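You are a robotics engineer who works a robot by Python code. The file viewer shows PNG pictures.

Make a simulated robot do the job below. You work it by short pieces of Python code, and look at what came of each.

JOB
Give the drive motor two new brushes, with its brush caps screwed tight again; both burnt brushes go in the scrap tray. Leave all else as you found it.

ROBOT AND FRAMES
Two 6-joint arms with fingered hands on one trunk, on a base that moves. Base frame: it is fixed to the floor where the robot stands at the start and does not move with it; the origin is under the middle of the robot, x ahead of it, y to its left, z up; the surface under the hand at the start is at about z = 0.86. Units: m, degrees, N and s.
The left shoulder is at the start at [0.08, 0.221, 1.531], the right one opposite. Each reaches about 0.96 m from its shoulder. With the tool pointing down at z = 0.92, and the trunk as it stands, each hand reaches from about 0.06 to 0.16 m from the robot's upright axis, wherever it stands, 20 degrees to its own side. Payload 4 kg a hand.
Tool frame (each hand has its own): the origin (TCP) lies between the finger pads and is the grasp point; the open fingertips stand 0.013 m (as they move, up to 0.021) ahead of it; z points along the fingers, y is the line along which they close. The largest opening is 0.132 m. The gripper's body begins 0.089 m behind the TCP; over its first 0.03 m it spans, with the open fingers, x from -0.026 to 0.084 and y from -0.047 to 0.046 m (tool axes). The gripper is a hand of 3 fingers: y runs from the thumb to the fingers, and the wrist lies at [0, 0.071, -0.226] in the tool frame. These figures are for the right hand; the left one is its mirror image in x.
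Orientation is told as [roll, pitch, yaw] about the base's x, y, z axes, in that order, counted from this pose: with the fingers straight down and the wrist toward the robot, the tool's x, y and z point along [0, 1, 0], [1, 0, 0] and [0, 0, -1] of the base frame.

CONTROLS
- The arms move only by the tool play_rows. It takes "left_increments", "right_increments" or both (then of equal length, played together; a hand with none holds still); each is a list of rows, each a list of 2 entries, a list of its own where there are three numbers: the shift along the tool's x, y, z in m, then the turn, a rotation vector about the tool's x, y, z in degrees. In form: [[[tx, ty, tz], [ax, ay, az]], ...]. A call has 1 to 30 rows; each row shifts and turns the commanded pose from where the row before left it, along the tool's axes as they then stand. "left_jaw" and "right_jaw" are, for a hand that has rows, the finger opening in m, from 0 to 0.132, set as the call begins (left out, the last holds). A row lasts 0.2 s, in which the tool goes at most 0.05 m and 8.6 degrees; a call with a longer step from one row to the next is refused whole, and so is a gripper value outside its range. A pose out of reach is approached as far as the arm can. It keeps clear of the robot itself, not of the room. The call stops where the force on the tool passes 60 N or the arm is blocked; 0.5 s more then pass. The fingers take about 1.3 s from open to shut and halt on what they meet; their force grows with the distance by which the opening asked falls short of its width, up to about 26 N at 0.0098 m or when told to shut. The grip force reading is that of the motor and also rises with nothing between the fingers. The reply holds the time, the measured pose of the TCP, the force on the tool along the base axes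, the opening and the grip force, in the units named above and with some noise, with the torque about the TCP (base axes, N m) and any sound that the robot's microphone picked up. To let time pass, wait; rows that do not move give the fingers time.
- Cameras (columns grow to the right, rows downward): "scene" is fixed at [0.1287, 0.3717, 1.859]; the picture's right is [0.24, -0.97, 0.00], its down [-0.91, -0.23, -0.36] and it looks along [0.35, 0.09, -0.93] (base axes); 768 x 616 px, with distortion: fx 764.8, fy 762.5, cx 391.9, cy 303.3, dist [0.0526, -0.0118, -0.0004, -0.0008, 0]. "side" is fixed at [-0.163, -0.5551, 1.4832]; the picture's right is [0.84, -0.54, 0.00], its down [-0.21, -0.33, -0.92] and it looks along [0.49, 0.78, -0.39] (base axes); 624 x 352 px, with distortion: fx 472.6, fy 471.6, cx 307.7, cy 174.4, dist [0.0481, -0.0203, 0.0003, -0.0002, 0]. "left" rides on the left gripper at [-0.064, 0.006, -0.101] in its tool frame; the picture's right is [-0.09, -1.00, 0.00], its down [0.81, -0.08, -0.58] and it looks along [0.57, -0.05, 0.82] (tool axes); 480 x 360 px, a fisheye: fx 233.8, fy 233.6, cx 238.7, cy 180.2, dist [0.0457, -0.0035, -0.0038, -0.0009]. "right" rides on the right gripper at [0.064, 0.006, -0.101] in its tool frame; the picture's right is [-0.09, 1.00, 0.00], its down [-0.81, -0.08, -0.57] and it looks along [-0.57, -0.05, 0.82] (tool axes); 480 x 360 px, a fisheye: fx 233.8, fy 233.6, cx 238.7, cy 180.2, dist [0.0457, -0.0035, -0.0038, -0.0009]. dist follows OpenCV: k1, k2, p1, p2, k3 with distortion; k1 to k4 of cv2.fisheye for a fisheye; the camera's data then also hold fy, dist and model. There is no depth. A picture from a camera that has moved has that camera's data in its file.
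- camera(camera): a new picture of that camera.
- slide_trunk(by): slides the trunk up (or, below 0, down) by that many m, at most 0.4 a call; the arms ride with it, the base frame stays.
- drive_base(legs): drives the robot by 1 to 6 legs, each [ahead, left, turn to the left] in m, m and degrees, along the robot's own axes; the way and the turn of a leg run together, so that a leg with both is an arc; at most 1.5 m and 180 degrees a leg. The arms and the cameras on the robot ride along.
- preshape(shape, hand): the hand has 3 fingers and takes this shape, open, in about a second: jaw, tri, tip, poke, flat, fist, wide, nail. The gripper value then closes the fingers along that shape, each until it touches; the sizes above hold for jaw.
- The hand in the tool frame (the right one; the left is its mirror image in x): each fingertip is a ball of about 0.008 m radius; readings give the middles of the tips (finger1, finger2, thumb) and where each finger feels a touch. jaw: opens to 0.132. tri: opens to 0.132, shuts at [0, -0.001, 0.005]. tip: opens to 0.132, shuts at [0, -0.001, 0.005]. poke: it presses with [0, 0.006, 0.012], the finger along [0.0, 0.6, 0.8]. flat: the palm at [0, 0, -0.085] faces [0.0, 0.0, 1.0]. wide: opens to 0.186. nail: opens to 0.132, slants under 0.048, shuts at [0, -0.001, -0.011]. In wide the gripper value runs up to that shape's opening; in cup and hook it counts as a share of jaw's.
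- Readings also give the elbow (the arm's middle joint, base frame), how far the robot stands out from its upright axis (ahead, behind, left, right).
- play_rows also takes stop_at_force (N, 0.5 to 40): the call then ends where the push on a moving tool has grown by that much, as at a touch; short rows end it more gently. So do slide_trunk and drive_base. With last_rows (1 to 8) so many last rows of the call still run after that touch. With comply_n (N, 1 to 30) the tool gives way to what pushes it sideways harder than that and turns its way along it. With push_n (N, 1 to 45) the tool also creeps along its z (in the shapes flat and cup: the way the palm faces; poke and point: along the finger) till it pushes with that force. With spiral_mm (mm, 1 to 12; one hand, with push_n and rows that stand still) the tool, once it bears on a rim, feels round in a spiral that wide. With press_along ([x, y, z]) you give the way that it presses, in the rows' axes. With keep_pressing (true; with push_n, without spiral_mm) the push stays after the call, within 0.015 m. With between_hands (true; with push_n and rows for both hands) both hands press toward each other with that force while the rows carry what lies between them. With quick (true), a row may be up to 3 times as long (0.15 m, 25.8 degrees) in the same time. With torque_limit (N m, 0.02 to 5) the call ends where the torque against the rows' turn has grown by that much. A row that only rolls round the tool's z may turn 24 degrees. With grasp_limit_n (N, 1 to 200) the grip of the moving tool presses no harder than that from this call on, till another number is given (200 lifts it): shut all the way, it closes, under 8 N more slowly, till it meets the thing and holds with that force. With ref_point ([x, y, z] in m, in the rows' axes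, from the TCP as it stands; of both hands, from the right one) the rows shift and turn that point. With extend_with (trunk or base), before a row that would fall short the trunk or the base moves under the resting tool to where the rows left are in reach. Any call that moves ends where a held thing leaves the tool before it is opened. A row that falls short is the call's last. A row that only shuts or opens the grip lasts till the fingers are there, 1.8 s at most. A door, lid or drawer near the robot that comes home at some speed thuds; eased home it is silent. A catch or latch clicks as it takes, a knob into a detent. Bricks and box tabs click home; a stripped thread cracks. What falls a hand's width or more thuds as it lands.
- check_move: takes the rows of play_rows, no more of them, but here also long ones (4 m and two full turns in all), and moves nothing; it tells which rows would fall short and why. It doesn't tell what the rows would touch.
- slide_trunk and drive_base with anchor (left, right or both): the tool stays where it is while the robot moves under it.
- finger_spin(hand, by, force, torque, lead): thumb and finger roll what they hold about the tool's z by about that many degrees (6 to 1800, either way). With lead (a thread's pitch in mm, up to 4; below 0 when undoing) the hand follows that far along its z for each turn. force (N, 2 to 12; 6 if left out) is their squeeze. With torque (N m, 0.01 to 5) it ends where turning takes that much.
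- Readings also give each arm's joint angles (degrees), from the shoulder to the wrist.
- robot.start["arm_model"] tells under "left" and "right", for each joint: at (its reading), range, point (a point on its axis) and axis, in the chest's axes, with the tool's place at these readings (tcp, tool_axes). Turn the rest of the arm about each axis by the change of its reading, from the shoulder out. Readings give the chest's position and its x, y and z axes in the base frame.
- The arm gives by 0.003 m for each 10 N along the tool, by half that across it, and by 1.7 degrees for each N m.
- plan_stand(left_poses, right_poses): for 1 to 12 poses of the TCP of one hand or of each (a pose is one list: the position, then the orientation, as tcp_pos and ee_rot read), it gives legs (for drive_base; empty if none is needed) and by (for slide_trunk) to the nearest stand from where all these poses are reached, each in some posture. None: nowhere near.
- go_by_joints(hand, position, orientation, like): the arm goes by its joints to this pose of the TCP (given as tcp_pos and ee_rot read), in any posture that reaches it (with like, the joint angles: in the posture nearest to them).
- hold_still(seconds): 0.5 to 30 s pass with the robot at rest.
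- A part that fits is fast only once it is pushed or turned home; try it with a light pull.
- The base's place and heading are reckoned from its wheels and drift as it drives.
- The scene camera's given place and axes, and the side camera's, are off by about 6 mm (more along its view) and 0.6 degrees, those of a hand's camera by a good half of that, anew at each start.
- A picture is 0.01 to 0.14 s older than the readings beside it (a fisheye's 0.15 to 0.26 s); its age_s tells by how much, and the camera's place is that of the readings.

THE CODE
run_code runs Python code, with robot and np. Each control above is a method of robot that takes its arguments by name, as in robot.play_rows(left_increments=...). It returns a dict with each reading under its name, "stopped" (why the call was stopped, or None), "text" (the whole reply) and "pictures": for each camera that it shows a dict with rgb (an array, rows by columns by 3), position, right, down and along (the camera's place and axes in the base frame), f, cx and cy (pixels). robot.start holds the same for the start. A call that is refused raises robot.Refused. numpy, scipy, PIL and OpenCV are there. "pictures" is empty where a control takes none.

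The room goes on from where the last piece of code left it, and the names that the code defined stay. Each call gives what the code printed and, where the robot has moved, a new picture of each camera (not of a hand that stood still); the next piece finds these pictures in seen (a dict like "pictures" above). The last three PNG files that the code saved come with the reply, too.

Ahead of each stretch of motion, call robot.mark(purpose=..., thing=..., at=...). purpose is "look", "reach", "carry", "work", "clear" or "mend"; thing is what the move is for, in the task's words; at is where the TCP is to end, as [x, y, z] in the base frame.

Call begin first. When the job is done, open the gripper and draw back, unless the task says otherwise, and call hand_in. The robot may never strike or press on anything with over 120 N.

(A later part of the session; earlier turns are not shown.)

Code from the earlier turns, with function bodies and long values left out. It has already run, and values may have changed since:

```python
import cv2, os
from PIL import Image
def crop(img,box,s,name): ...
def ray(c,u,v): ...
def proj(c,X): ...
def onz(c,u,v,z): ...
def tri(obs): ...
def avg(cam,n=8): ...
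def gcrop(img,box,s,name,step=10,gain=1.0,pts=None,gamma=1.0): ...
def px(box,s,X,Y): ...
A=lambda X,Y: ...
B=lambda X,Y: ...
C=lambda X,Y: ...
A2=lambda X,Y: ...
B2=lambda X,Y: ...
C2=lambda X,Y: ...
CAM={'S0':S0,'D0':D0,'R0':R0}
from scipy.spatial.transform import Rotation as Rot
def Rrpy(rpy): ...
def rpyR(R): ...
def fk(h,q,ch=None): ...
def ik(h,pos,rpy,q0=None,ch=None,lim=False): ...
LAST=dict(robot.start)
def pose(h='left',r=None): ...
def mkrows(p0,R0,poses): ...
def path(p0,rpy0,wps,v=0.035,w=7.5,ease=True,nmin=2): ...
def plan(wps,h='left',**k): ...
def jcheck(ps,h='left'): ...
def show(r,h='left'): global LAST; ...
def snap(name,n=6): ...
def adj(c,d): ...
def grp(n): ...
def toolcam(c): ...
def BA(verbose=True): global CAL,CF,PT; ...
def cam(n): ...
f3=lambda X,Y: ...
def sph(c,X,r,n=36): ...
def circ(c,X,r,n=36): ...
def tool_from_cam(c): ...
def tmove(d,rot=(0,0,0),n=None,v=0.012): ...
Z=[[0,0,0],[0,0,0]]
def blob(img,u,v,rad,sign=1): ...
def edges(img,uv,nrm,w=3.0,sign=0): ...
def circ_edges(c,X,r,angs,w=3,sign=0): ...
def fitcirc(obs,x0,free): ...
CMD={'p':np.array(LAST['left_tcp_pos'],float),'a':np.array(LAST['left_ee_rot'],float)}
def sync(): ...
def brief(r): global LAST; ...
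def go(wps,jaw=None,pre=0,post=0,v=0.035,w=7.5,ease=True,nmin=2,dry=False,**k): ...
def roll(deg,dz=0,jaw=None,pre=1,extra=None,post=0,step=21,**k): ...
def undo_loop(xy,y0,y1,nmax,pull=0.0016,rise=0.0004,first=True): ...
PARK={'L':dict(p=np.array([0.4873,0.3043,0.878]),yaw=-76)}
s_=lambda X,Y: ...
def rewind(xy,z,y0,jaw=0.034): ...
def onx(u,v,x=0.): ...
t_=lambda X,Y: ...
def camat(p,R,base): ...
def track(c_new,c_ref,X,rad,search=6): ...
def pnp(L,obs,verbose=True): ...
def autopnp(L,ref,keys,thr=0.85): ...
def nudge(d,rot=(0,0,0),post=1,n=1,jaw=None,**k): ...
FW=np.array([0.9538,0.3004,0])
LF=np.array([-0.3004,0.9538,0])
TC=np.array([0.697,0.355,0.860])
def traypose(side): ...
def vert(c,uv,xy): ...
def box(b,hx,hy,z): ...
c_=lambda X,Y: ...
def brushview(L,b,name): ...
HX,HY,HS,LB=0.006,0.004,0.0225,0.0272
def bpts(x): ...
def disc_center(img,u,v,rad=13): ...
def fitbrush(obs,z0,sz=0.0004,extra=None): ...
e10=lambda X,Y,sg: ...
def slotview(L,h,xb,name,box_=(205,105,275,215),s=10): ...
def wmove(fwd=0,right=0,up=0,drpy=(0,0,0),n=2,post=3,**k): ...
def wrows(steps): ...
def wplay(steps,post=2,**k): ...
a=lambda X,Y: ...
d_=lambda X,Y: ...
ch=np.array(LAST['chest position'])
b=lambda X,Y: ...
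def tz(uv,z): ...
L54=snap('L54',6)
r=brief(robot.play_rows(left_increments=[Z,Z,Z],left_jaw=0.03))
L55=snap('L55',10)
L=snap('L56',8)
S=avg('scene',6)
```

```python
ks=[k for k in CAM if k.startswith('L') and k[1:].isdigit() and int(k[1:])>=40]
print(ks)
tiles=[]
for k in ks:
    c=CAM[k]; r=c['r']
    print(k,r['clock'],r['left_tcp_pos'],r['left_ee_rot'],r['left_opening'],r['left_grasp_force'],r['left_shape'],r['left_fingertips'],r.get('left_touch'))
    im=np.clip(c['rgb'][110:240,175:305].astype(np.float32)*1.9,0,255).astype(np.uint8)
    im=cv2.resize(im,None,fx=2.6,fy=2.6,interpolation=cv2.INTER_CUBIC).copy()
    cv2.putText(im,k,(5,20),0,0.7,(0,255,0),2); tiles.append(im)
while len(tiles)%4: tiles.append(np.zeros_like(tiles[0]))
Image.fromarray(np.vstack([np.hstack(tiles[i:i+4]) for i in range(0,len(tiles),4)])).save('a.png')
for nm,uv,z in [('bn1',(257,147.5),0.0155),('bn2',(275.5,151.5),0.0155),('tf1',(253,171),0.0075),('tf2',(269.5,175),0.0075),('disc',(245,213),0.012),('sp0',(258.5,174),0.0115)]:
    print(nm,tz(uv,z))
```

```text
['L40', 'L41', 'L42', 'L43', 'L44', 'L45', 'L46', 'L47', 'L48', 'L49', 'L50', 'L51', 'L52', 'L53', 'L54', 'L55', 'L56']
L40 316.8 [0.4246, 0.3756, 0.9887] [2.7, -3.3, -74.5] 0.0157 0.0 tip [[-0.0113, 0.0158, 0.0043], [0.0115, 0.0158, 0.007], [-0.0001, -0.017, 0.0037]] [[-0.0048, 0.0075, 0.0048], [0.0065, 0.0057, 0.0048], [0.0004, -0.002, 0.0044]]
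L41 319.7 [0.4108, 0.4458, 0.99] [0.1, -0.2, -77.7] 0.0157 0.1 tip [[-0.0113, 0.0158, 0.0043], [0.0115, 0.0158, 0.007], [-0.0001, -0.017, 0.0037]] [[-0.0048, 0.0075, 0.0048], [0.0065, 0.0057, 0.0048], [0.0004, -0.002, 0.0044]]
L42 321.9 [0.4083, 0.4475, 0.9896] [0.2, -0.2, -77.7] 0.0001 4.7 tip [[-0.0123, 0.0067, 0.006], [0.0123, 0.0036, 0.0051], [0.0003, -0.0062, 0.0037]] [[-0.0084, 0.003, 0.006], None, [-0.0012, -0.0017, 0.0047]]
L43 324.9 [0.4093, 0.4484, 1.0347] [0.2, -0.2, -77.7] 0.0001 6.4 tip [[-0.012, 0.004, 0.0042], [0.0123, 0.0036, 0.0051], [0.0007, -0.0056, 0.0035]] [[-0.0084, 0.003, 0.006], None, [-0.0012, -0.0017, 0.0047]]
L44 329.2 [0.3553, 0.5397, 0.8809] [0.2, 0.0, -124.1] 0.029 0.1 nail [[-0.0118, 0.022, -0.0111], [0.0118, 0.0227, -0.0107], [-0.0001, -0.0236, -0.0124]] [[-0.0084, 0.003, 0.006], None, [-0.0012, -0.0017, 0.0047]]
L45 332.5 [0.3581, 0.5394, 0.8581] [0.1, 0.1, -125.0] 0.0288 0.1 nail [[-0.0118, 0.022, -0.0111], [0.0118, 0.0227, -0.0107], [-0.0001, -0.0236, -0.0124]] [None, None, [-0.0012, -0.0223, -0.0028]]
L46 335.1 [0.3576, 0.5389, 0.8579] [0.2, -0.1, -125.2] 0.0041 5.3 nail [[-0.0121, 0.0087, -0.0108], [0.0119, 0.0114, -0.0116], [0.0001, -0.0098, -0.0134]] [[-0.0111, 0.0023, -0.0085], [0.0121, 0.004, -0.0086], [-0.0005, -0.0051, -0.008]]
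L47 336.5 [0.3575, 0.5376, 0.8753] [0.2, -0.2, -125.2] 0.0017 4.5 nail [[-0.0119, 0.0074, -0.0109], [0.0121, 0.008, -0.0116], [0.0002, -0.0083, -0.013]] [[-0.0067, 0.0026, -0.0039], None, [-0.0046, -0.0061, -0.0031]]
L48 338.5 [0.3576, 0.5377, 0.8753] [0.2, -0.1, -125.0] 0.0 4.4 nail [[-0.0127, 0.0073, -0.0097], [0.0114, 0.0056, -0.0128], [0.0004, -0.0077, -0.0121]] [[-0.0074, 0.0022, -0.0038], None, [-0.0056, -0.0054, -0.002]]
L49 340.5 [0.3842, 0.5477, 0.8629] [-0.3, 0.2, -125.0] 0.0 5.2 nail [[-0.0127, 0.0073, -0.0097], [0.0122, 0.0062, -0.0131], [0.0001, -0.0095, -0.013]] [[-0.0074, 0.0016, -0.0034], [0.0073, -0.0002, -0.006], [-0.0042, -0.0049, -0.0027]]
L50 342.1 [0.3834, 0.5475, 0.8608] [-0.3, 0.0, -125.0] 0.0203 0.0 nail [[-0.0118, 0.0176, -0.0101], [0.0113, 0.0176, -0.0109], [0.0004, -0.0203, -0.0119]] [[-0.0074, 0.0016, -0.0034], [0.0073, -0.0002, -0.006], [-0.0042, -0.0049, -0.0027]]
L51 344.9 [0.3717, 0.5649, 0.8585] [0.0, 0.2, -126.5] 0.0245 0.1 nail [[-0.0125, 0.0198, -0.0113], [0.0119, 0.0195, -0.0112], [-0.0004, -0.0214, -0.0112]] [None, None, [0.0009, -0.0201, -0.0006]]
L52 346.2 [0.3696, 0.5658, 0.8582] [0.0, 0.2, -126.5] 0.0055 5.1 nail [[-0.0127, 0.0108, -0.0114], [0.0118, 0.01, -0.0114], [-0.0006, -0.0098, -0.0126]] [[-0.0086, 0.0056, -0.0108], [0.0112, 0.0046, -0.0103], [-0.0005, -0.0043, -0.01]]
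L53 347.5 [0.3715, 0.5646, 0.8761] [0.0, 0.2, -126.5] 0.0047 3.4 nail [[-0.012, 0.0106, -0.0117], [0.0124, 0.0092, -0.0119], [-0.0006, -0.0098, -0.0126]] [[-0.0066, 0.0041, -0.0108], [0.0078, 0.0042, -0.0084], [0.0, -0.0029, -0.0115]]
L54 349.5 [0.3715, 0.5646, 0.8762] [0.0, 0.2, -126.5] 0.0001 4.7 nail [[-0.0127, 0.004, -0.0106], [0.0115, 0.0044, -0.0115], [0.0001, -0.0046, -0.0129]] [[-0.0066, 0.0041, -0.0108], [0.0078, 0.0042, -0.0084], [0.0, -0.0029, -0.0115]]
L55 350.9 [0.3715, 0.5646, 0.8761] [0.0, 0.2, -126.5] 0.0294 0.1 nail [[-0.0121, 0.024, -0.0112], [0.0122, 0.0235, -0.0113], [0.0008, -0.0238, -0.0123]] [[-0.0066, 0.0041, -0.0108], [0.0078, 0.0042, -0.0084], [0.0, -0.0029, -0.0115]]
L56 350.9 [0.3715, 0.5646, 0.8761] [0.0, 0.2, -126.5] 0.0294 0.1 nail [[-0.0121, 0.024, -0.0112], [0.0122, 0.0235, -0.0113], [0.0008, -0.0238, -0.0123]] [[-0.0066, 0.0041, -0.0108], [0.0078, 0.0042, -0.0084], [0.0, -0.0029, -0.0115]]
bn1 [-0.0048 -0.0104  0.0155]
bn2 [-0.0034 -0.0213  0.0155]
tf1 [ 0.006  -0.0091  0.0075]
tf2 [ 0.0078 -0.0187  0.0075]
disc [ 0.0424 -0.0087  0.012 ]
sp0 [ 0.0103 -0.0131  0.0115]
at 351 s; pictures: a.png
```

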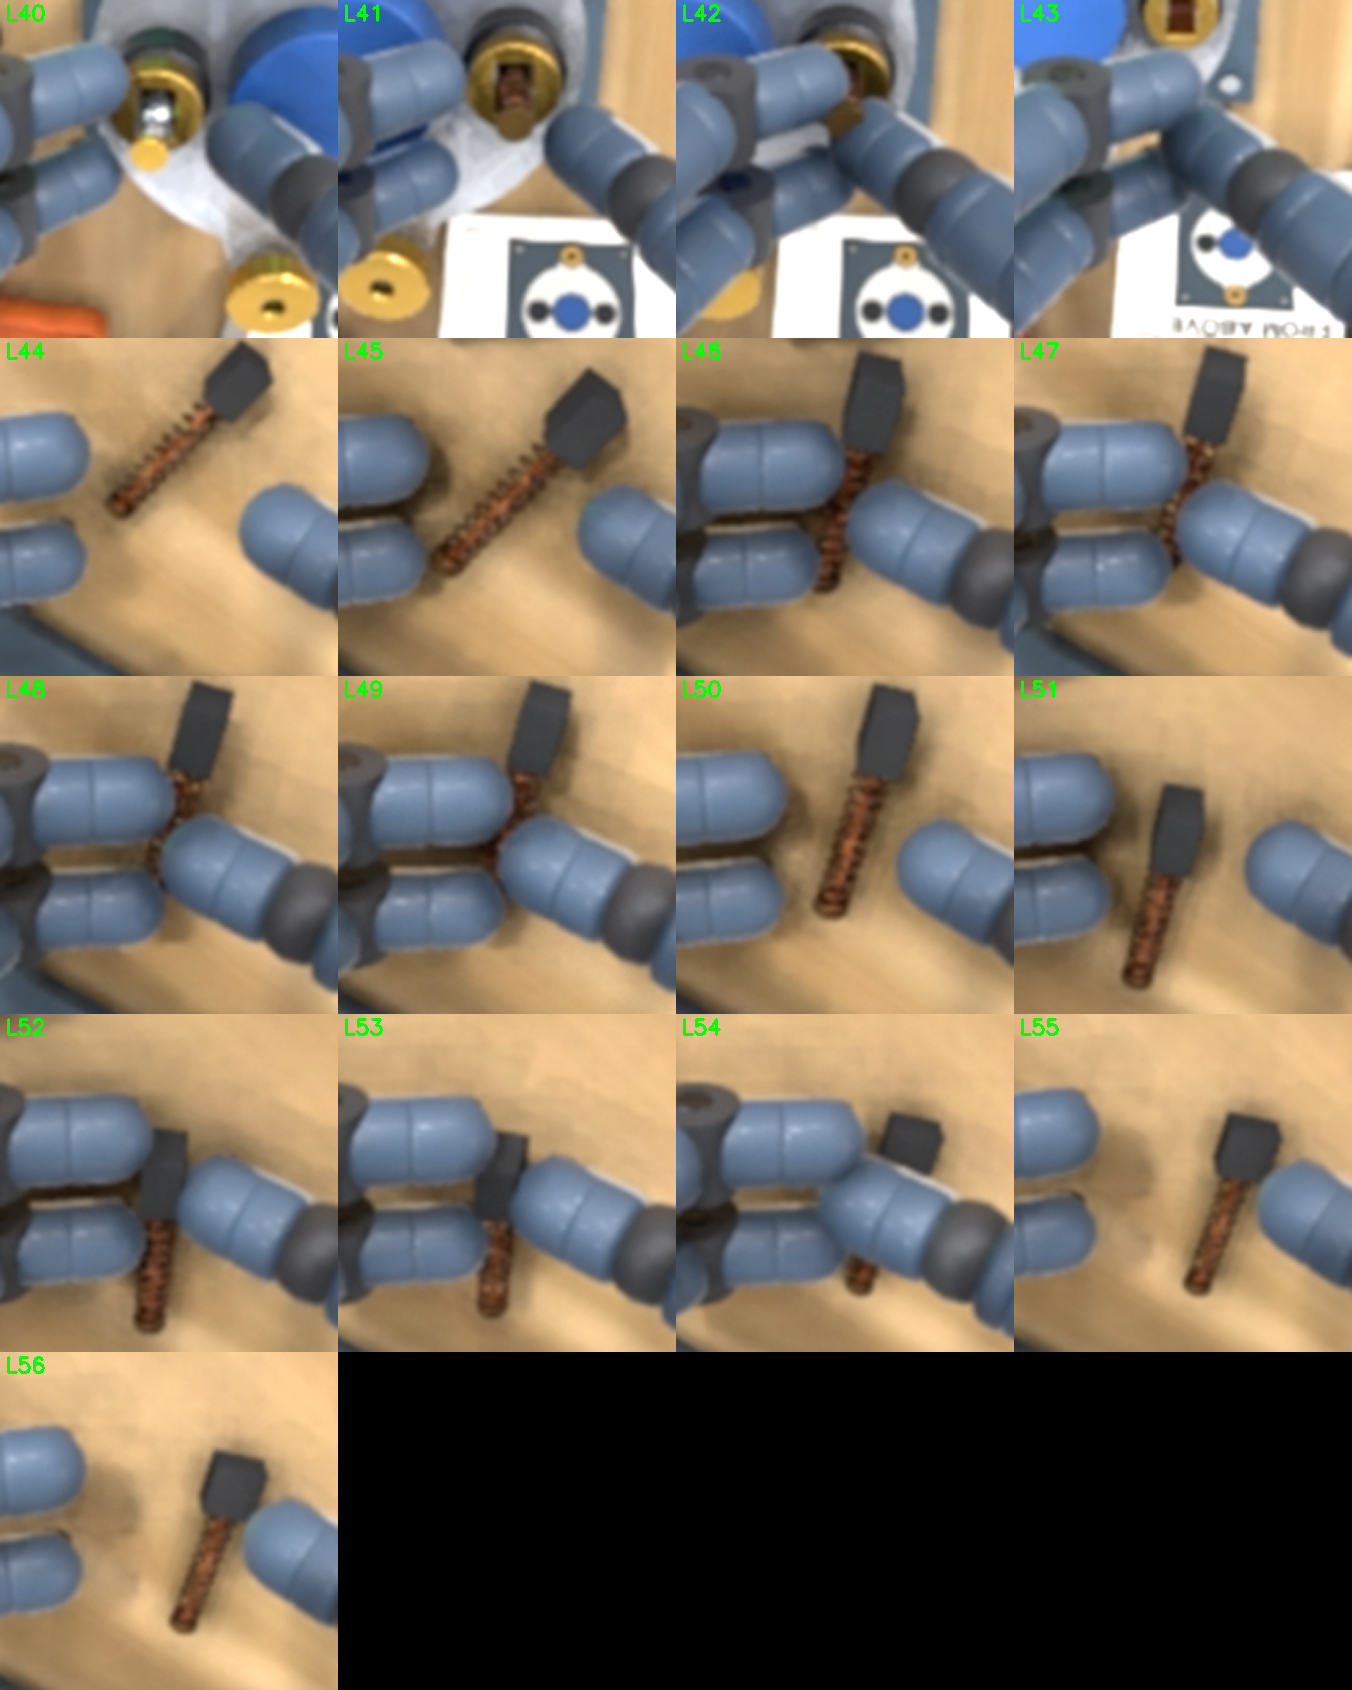

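```python
D=avg('side',6); Image.fromarray(cv2.resize(D['rgb'],None,fx=2,fy=2,interpolation=cv2.INTER_CUBIC)).save('a.png')
print([k for k in CAM if not k.startswith('L')])
```

```text
['S0', 'D0', 'R0']
at 351 s; pictures: a.png
```

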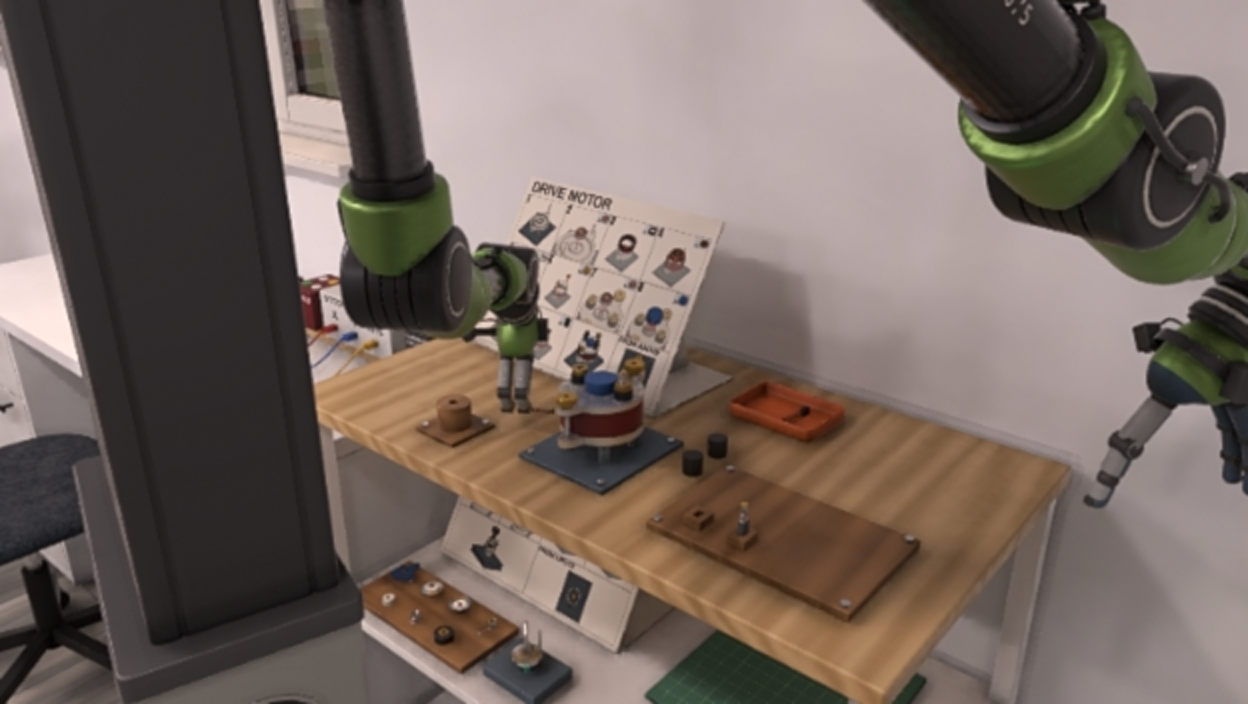

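```python
cs,cd=cam('S0'),cam('D0')
BT=tri([(cs,398,79),(cd,361.5,110.5)]); BB=tri([(cs,398,283),(cd,327,208)]); BTL=tri([(cs,32,76),(cd,265.5,89)])
print(BT,BB,BTL)
for P_ in (BT[0],BB[0],TC,PT['hL'],PT['hR'],PT['nutF'],PT['nutN'],PARK['L'][0] if isinstance(PARK['L'],(list,tuple)) else PARK['L']): print(np.round([np.array(P_)@FW,np.array(P_)@LF,P_[2]],3))
print(PARK)
ch=np.array(LAST['chest position']); q0=np.array(LAST['left_joint angles'])
print(q0)
for yaw in (-72.5,-90,-105,-120,-135):
  for tilt in (0,10,15,20,25,32):
    # tilt fingers toward FW
    R=Rot.from_rotvec(-LF*np.radians(tilt)).as_matrix()@Rrpy([0,0,yaw])
    q,e=ik('left',np.r_[TC[:2],0.89],rpyR(R),q0,ch); print(yaw,tilt,np.round(rpyR(R)),q,e)
```

```text
(array([0.6732, 0.4907, 1.1215]), [0.0, 0.0]) (array([0.5296, 0.4524, 0.8608]), [0.0013, 0.0013]) (array([0.5749, 0.8996, 1.1188]), [0.0005, 0.0005])
[0.789 0.266 1.121]
[0.641 0.272 0.861]
[0.771 0.129 0.86 ]
[0.518 0.304 0.973]
[0.518 0.228 0.973]
[0.586 0.266 0.967]
[0.452 0.266 0.967]
Traceback (most recent call last):
  File "code80", line 4, in <module>
    for P_ in (BT[0],BB[0],TC,PT['hL'],PT['hR'],PT['nutF'],PT['nutN'],PARK['L'][0] if isinstance(PARK['L'],(list,tuple)) else PARK['L']): print(np.round([np.array(P_)@FW,np.array(P_)@LF,P_[2]],3))
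                                                                                                                                                          ~~~~~~~~~~~~^~~
ValueError: matmul: Input operand 0 does not have enough dimensions (has 0, gufunc core with signature (n?,k),(k,m?)->(n?,m?) requires 1)
at 351 s; pictures: none, as the robot has not moved
```

```python
print(PARK)
ch=np.array(LAST['chest position']); q0=np.array(LAST['left_joint angles'])
print(q0)
for yaw in (-72.5,-90,-105,-120,-135):
  for tilt in (0,10,15,20,25,32):
    R=Rot.from_rotvec(-LF*np.radians(tilt)).as_matrix()@Rrpy([0,0,yaw])
    q,e=ik('left',np.r_[TC[:2],0.89],rpyR(R),q0,ch); print(yaw,tilt,np.round(rpyR(R)),np.round(R[:,2],2),q,e)
```

```text
{'L': {'p': array([0.4873, 0.3043, 0.878 ]), 'yaw': -76}, 'R': {'p': array([0.5415, 0.3206, 0.8787]), 'yaw': -78}}
[  49.2    1.6    0.    77.4   -4.5  -38.9 -173.2]
-72.5 0 [  0.   0. -72.] [ 0.  0. -1.] [  7.7  45.2   0.   12.1 -44.5 -55.8 -54. ] 3.498
-72.5 10 [ 10.  -0. -73.] [ 0.17  0.05 -0.98] [  6.9  44.2   0.   12.1 -48.3 -54.8 -47.3] 2.267
-72.5 15 [ 15.  -0. -73.] [ 0.25  0.08 -0.97] [  6.4  43.6   0.   12.1 -50.7 -54.3 -43.3] 1.7
-72.5 20 [ 20.  -0. -73.] [ 0.33  0.1  -0.94] [  5.8  42.9   0.   12.1 -53.6 -53.9 -38.7] 1.178
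-72.5 25 [ 25.  -0. -73.] [ 0.4   0.13 -0.91] [  5.1  42.    0.   12.1 -57.  -53.5 -33.3] 0.716
-72.5 32 [ 32.  -0. -73.] [ 0.51  0.16 -0.85] [  4.   40.5   0.   12.1 -63.  -53.  -24.2] 0.211
-90 0 [  0.   0. -90.] [ 0.  0. -1.] [  7.5  44.7   0.   12.1 -50.5 -49.  -65.1] 2.77
-90 10 [ 10.   3. -90.] [ 0.17  0.05 -0.98] [  6.6  43.6   0.   12.1 -56.  -48.5 -56.8] 1.592
-90 15 [ 14.   4. -89.] [ 0.25  0.08 -0.97] [  6.   42.9   0.   12.1 -59.6 -48.5 -51.8] 1.065
-90 20 [ 19.   6. -89.] [ 0.33  0.1  -0.94] [  5.2  42.    0.   12.1 -63.7 -48.6 -45.9] 0.6
-90 25 [ 24.   7. -88.] [ 0.4   0.13 -0.91] [  4.5  41.    0.   12.1 -68.6 -48.9 -39.1] 0.217
-90 32 [ 31.   9. -87.] [ 0.51  0.16 -0.85] [  3.6  35.    0.   20.5 -73.2 -49.9 -33.4] 0.0
-105 0 [   0.    0. -105.] [ 0.  0. -1.] [  7.7  44.4   0.   12.1 -53.9 -42.3 -75.4] 2.134
-105 10 [   8.    5. -105.] [ 0.17  0.05 -0.98] [  6.6  43.2   0.   12.1 -61.6 -42.3 -65.3] 0.983
-105 15 [  13.    8. -104.] [ 0.25  0.08 -0.97] [  5.9  42.3   0.   12.1 -66.5 -42.6 -59.1] 0.483
-105 20 [  17.   11. -103.] [ 0.33  0.1  -0.94] [  5.1  41.3   0.   12.1 -72.3 -43.3 -51.7] 0.061
-105 25 [  21.   13. -103.] [ 0.4   0.13 -0.91] [  4.6  34.3   0.   23.7 -73.4 -44.4 -51.1] 0.0
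-105 32 [  28.   17. -101.] [ 0.51  0.16 -0.85] [  4.1  30.3   0.   27.5 -81.8 -44.2 -40.8] 0.0
-120 0 [   0.    0. -120.] [ 0.  0. -1.] [  8.3  44.2   0.   12.1 -54.9 -34.9 -87.3] 1.529
-120 10 [   7.    7. -120.] [ 0.17  0.05 -0.98] [  7.1  42.8   0.   12.1 -65.7 -35.1 -74.8] 0.381
-120 15 [  10.   11. -119.] [ 0.25  0.08 -0.97] [  6.4  38.1   0.   19.7 -68.  -36.6 -72.6] 0.0
-120 20 [  14.   15. -118.] [ 0.33  0.1  -0.94] [  6.   32.6   0.   28.1 -71.6 -36.7 -68.9] 0.0
-120 25 [  17.   18. -117.] [ 0.4   0.13 -0.91] [  5.6  29.4   0.   31.4 -78.8 -36.2 -60.8] 0.0
-120 32 [  23.   23. -115.] [ 0.51  0.16 -0.85] [  5.1  26.9   0.   31.9 -91.9 -36.7 -45.8] 0.0
-135 0 [   0.    0. -135.] [ 0.  0. -1.] [   9.2   44.1    0.    12.1  -51.7  -26.9 -103. ] 1.008
-135 10 [   5.    9. -135.] [ 0.17  0.05 -0.98] [  8.1  37.9   0.   21.6 -59.3 -28.2 -95.2] 0.0
-135 15 [   7.   13. -134.] [ 0.25  0.08 -0.97] [  7.8  32.2   0.   30.3 -63.6 -27.9 -91. ] 0.0
-135 20 [  10.   18. -134.] [ 0.33  0.1  -0.94] [  7.5  28.7   0.   34.3 -72.7 -26.8 -81.4] 0.0
-135 25 [  12.   22. -133.] [ 0.4   0.13 -0.91] [  7.2  26.3   0.   35.9 -84.8 -26.4 -68.6] 0.0
-135 32 [  16.   28. -131.] [ 0.51  0.16 -0.85] [   6.7   24.4    0.    35.  -104.3  -28.2  -47.7] 0.0
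at 351 s; pictures: none, as the robot has not moved
```

```python
R0_=Rrpy(CMD['a'])
d=np.array([0.0276,-0.0113,0.0])
tgt=CMD['p']+R0_@d; tgt[2]=0.8635
mid=CMD['p']+R0_@(d*0.85); mid[2]=0.873
go([(mid,[0,0,-126.5]),(tgt,[0,0,-126.5])],dry=True,v=0.012)
def B(f,l,z): return f*FW+l*LF+np.array([0,0,z])
print(tgt@FW,tgt@LF)
robot.mark(purpose='mend',thing='burnt brush',at=[float(tgt[0]),float(tgt[1]),0.858])
r=go([(mid,[0,0,-126.5]),(tgt,[0,0,-126.5])],v=0.012,jaw=0.024,post=0)
r=brief(robot.play_rows(left_increments=[Z]*4,push_n=2)); sync()
L=snap('L57',6); gcrop(L['rgb'],(185,105,305,230),8,'b.png',gain=2.0,step=5)
print(r['left_fingertips'],r['left_joint angles'])
```

```text
[0.3735 0.5648 0.8781] [   0.    0. -126.] [  49.1    2.6    0.    76.1   -4.5  -38.8 -173.1] 0.0
[0.381  0.5629 0.8774] [   0.    0. -126.] [  48.1    3.3    0.    75.3   -5.6  -38.7 -171.5] 0.0
[0.389  0.5609 0.8755] [   0.    0. -126.] [  47.     4.1    0.    74.    -6.7  -38.4 -169.8] 0.0
[0.3947 0.5594 0.8726] [   0.    0. -126.] [  46.3    4.7    0.    72.7   -7.5  -37.9 -168.5] 0.0
[0.3976 0.5587 0.8669] [   0.    0. -126.] [  45.9    5.3    0.    71.    -8.1  -36.8 -167.7] 0.0
[0.3985 0.5585 0.8635] [   0.    0. -126.] [  45.8    5.6    0.    70.1   -8.4  -36.2 -167.3] 0.0
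6 every row is in reach
left fingertips at the last pose, as now bent (base frame): [[0.376, 0.546, 0.873], [0.395, 0.531, 0.873], [0.414, 0.576, 0.874]]
0.5478601526897867 0.4129534948157982
352.6 stop: None p [0.3977, 0.5577, 0.8624] [-0.1, 0.0, -126.5] F [-0.4, -0.5, 0.6] M [-0.03, -0.01, 0.01] open 0.0237 gf 0.1 {}
353.8 stop: None p [0.4011, 0.5565, 0.8585] [-0.1, 0.0, -126.5] F [-0.8, -0.3, 0.5] M [-0.01, -0.01, 0.01] open 0.0237 gf 0.0 {'left_mean force': [-0.27, 0.01, 0.1]}
[[-0.0117, 0.0211, -0.0096], [0.012, 0.0203, -0.0102], [0.0003, -0.0208, -0.0121]] [45.4, 4.9, 0.0, 70.5, -9.0, -35.8, -166.6]
at 354 s; pictures: scene, left, side, b.png
```

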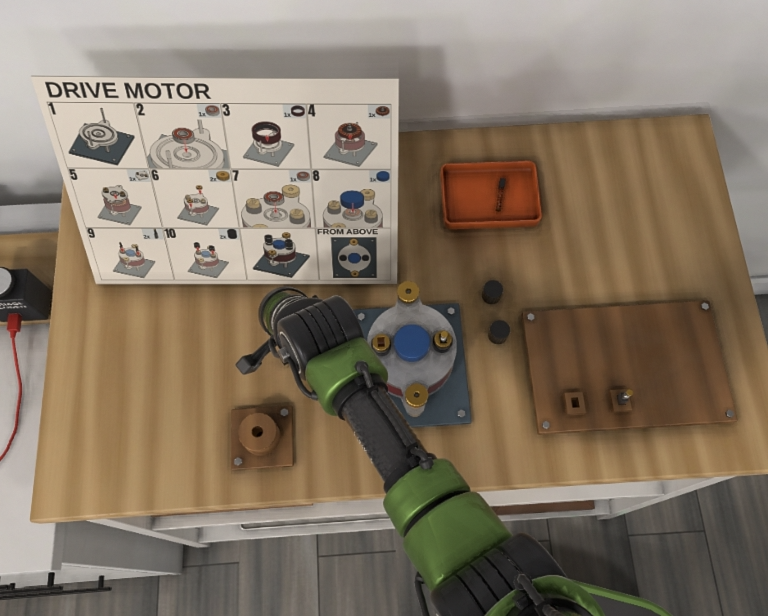

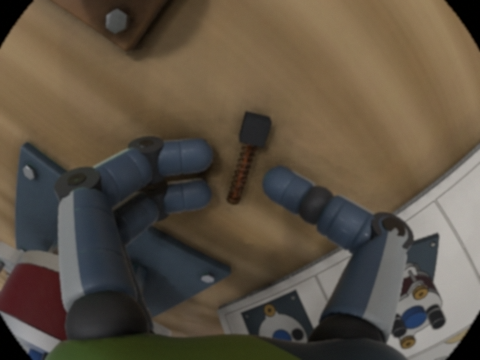

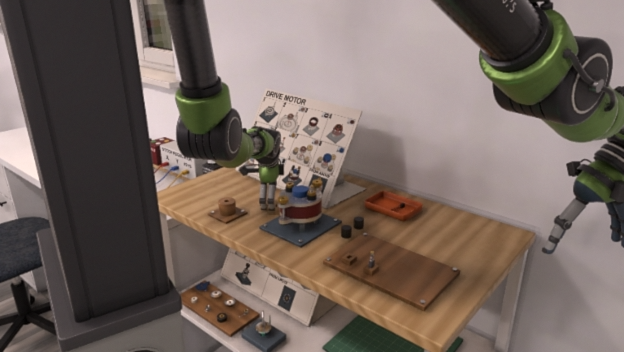

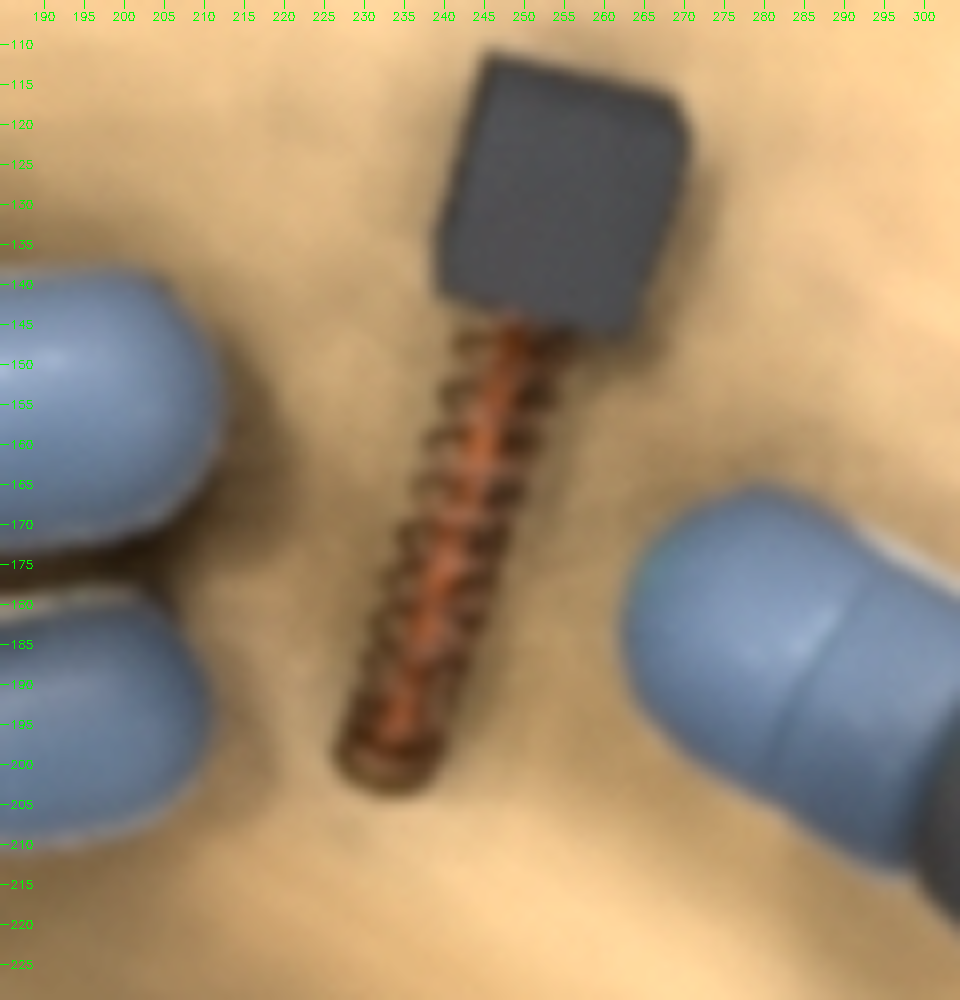

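```python
for nm,uv,z in [('bn1',(246,111),-0.002),('bn2',(269,116.5),-0.002),('tf1',(239,141),-0.010),('tf2',(262.5,147),-0.010),('disc',(233,199),-0.0058),('sp0',(249.5,144),-0.008)]:
    print(nm,tz(uv,z))
aT2=rpyR(Rot.from_rotvec(-LF*np.radians(20)).as_matrix()@Rrpy([0,0,-120])); print(aT2)
sv=dict(CMD)
CMD['p']=np.array([0.4,0.557,0.875])
WP=[(B(0.549,0.405,0.965),[0,0,-126]),(B(0.575,0.335,1.015),[2,2,-124]),(B(0.655,0.215,1.012),[7,7,-121]),(B(0.745,0.155,0.94),aT2),(B(0.775,0.148,0.881),aT2)]
go(WP,dry=True,v=0.046)
CMD.update(sv); print(CMD)
```

```text
bn1 [-0.0312 -0.0007 -0.002 ]
bn2 [-0.0297 -0.0113 -0.002 ]
tf1 [-0.0199  0.0013 -0.01  ]
tf2 [-0.018  -0.0093 -0.01  ]
disc [ 0.0163  0.001  -0.0058]
sp0 [-0.0179 -0.0036 -0.008 ]
[  13.8191   14.6011 -118.2211]
[0.4001 0.5568 0.8928] [  -0.   -0. -126.] [  45.4    4.     0.    77.1   -8.   -41.7 -167.9] 0.0
[0.4006 0.5553 0.9276] [  -0.    0. -126.] [  45.2    2.7    0.    84.6   -7.4  -47.8 -168.5] 0.0
[0.402  0.5513 0.9646] [  -0.    0. -126.] [  44.6    1.8    0.    91.8   -7.4  -54.2 -168.4] 0.0
[0.4169 0.5298 0.9962] [   1.    1. -125.] [  41.     0.8    0.    98.1   -9.8  -59.3 -164. ] 0.0
[0.4447 0.4956 1.0147] [   2.    2. -124.] [  34.7    0.3    0.   101.5  -14.3  -62.2 -156. ] 0.0
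[0.4735 0.4662 1.0148] [   3.    3. -123.] [  28.8    0.7    0.   100.6  -18.7  -62.2 -148.1] 0.0
[0.5075 0.4359 1.0141] [   5.    4. -122.] [  22.8    2.2    0.    98.4  -23.4  -62.1 -139.8] 0.0
[0.543  0.4106 1.0128] [   6.    6. -121.] [  17.7    4.7    0.    94.7  -27.8  -61.5 -132.2] 0.0
[0.5778 0.3946 1.0082] [   8.    8. -120.] [  14.1    7.6    0.    89.7  -31.9  -59.2 -125.1] 0.0
[0.615  0.3815 0.9872] [  11.   11. -119.] [  11.    10.7    0.    80.9  -38.6  -53.2 -114.5] 0.0
[0.6491 0.373  0.9568] [  13.   14. -118.] [   8.9   15.2    0.    68.4  -47.3  -46.5 -101.8] 0.0
[0.6746 0.3717 0.9249] [  14.   15. -118.] [  8.2  21.6   0.   53.2 -55.5 -41.2 -90.5] 0.0
[0.6891 0.3727 0.8957] [  14.   15. -118.] [  8.1  29.    0.   35.6 -66.6 -36.4 -76.2] 0.0
[0.6947 0.374  0.881 ] [  14.   15. -118.] [  8.1  37.3   0.   17.2 -80.7 -33.4 -59.1] 0.0
14 left hand would fall short: row 14 (row 14: the arm is stretched; short by 0.007 m and 0.0 degrees; the last pose is in reach with the trunk moved by -0.1 m; with extend_with the robot looks for a place from which the rows are in reach)
left fingertips at the last pose, as now bent (base frame): [[0.671, 0.36, 0.866], [0.691, 0.349, 0.872], [0.699, 0.39, 0.881]]
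{'p': array([0.4011, 0.5565, 0.8585]), 'a': array([  -0.1,    0. , -126.5])}
at 354 s; pictures: scene, side
```

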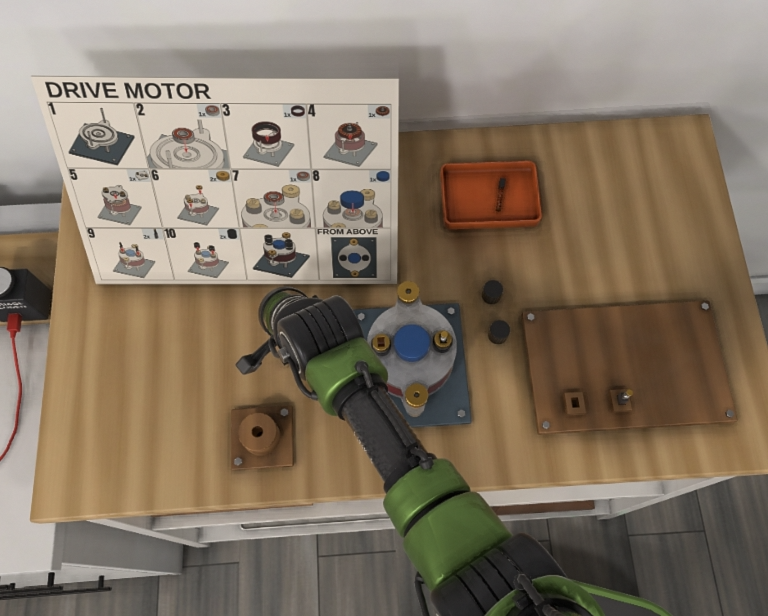

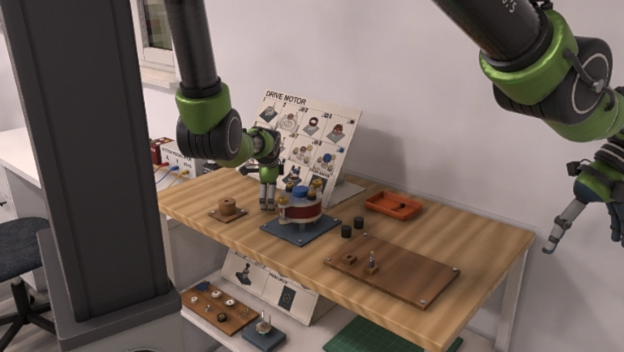

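```python
aT2=rpyR(Rot.from_rotvec(-LF*np.radians(24)).as_matrix()@Rrpy([0,0,-122])); print(aT2)
WP=[(B(0.549,0.405,0.965),[0,0,-126]),(B(0.575,0.335,1.015),[2,2,-124]),(B(0.655,0.215,1.012),[8,9,-122]),(B(0.742,0.152,0.94),aT2),(B(0.769,0.146,0.884),aT2)]
sv=dict(CMD); CMD['p']=np.array([0.4,0.557,0.87])
ps=path(CMD['p'],CMD['a'],[(np.array(p,float),np.array(a,float)) for p,a in WP],v=0.046); jcheck(ps[-2:])
CMD.update(sv)
robot.mark(purpose='mend',thing='burnt brush',at=[0.4,0.557,0.858])
r=brief(robot.play_rows(left_increments=[Z]*3,push_n=2.5)); 
r=brief(robot.play_rows(left_increments=[Z]*4,push_n=2.5,left_jaw=0.0,grasp_limit_n=3)); sync(); print(r['left_fingertips'])
r=brief(robot.play_rows(left_increments=[[[0,0,-0.006],[0,0,0]]]*2,grasp_limit_n=2)); print(r['left_fingertips'])
CMD['p']=CMD['p']+[0,0,0.012]
L=snap('L58',1)
t=r.get('left_touch') or []
held=sum(x is not None for x in t)>=2 and not r['stopped']
gcrop(L['rgb'],(185,105,305,230),8,'b.png',gain=2.0,step=5)
print('held',held)
```

```text
[  16.1328   18.0109 -119.4266]
[0.6847 0.369  0.8978] [  16.   18. -119.] [  7.7  24.6   0.   41.5 -71.2 -34.8 -72.9] 0.0
[0.6896 0.3703 0.884 ] [  16.   18. -119.] [  7.7  29.    0.   31.4 -79.5 -33.3 -62.9] 0.0
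354.6 stop: None p [0.3985, 0.5576, 0.8588] [-0.1, 0.2, -126.5] F [0.1, -0.2, 2.8] M [0.05, -0.02, -0.02] open 0.0238 gf 0.1 {'left_mean force': [0.42, 0.21, 0.98], 'left_touch': [None, None, [0.001, -0.0193, -0.0021]]}
356.5 stop: None p [0.3981, 0.5567, 0.8573] [-0.1, 0.0, -126.5] F [-0.4, -0.8, 1.8] M [-0.02, -0.02, -0.01] open 0.0035 gf 2.9 {'left_mean force': [-0.31, -0.35, 1.74], 'left_touch': [[-0.0109, 0.0022, -0.0084], [0.0124, 0.0034, -0.0081], [-0.0004, -0.0053, -0.0076]]}
[[-0.0121, 0.0073, -0.0108], [0.0124, 0.0091, -0.0111], [-0.0001, -0.0113, -0.0125]]
357.5 stop: stopped in row 2 (left hand): the held thing left the tool; the commanded pose is now the measured one p [0.4003, 0.5564, 0.8666] [-0.1, 0.0, -126.5] F [0.1, -0.5, -1.0] M [-0.03, -0.01, 0.0] open 0.0001 gf 2.4 {'stopped in row 2 (left hand)': 'the held thing left the tool; the commanded pose is now the measured one'}
[[-0.0123, 0.0056, -0.0116], [0.0123, 0.0047, -0.0111], [0.0004, -0.0076, -0.0123]]
held False
at 358 s; pictures: scene, left, side, b.png
```

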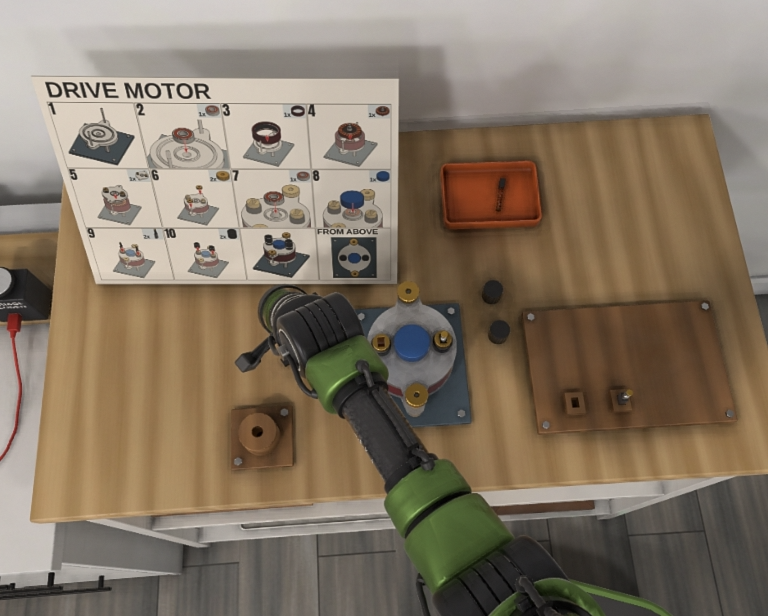

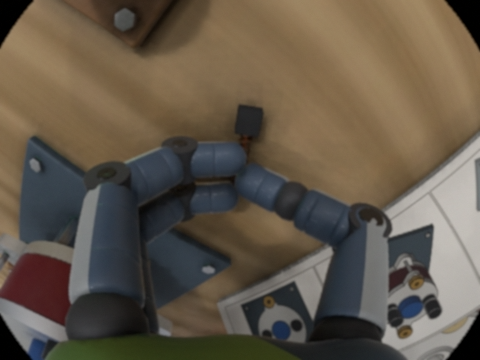

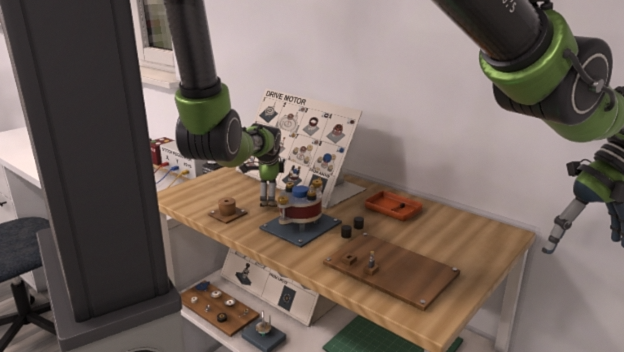

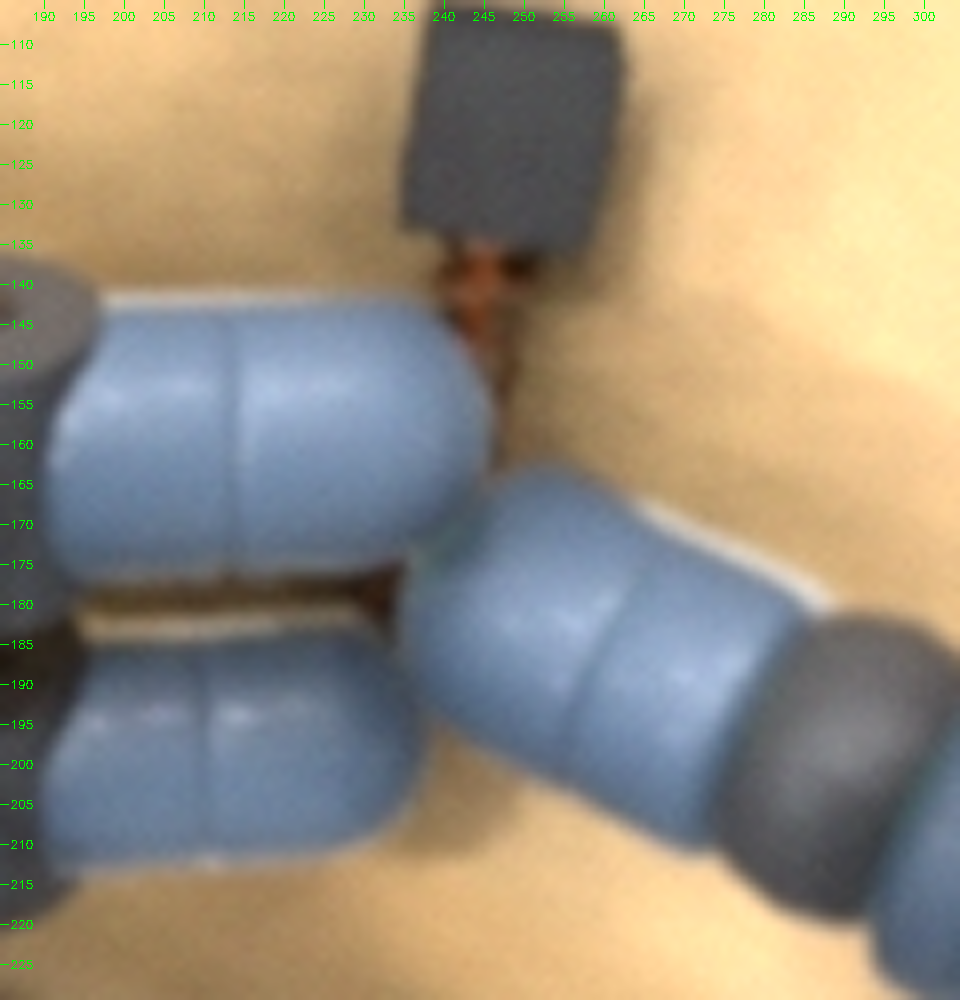

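```python
print(HX,HY,HS,LB)
L=snap('L59',8)
gcrop(L['rgb'],(225,95,275,150),16,'a.png',gain=3.0,step=5)
gcrop(CAM['L51']['rgb'],(220,140,270,195),16,'b.png',gain=3.0,step=5)
gcrop(CAM['L57']['rgb'],(230,100,280,155),16,'c.png',gain=3.0,step=5)
```

```text
0.006 0.004 0.0225 0.0272
at 358 s; pictures: a.png, b.png, c.png
```

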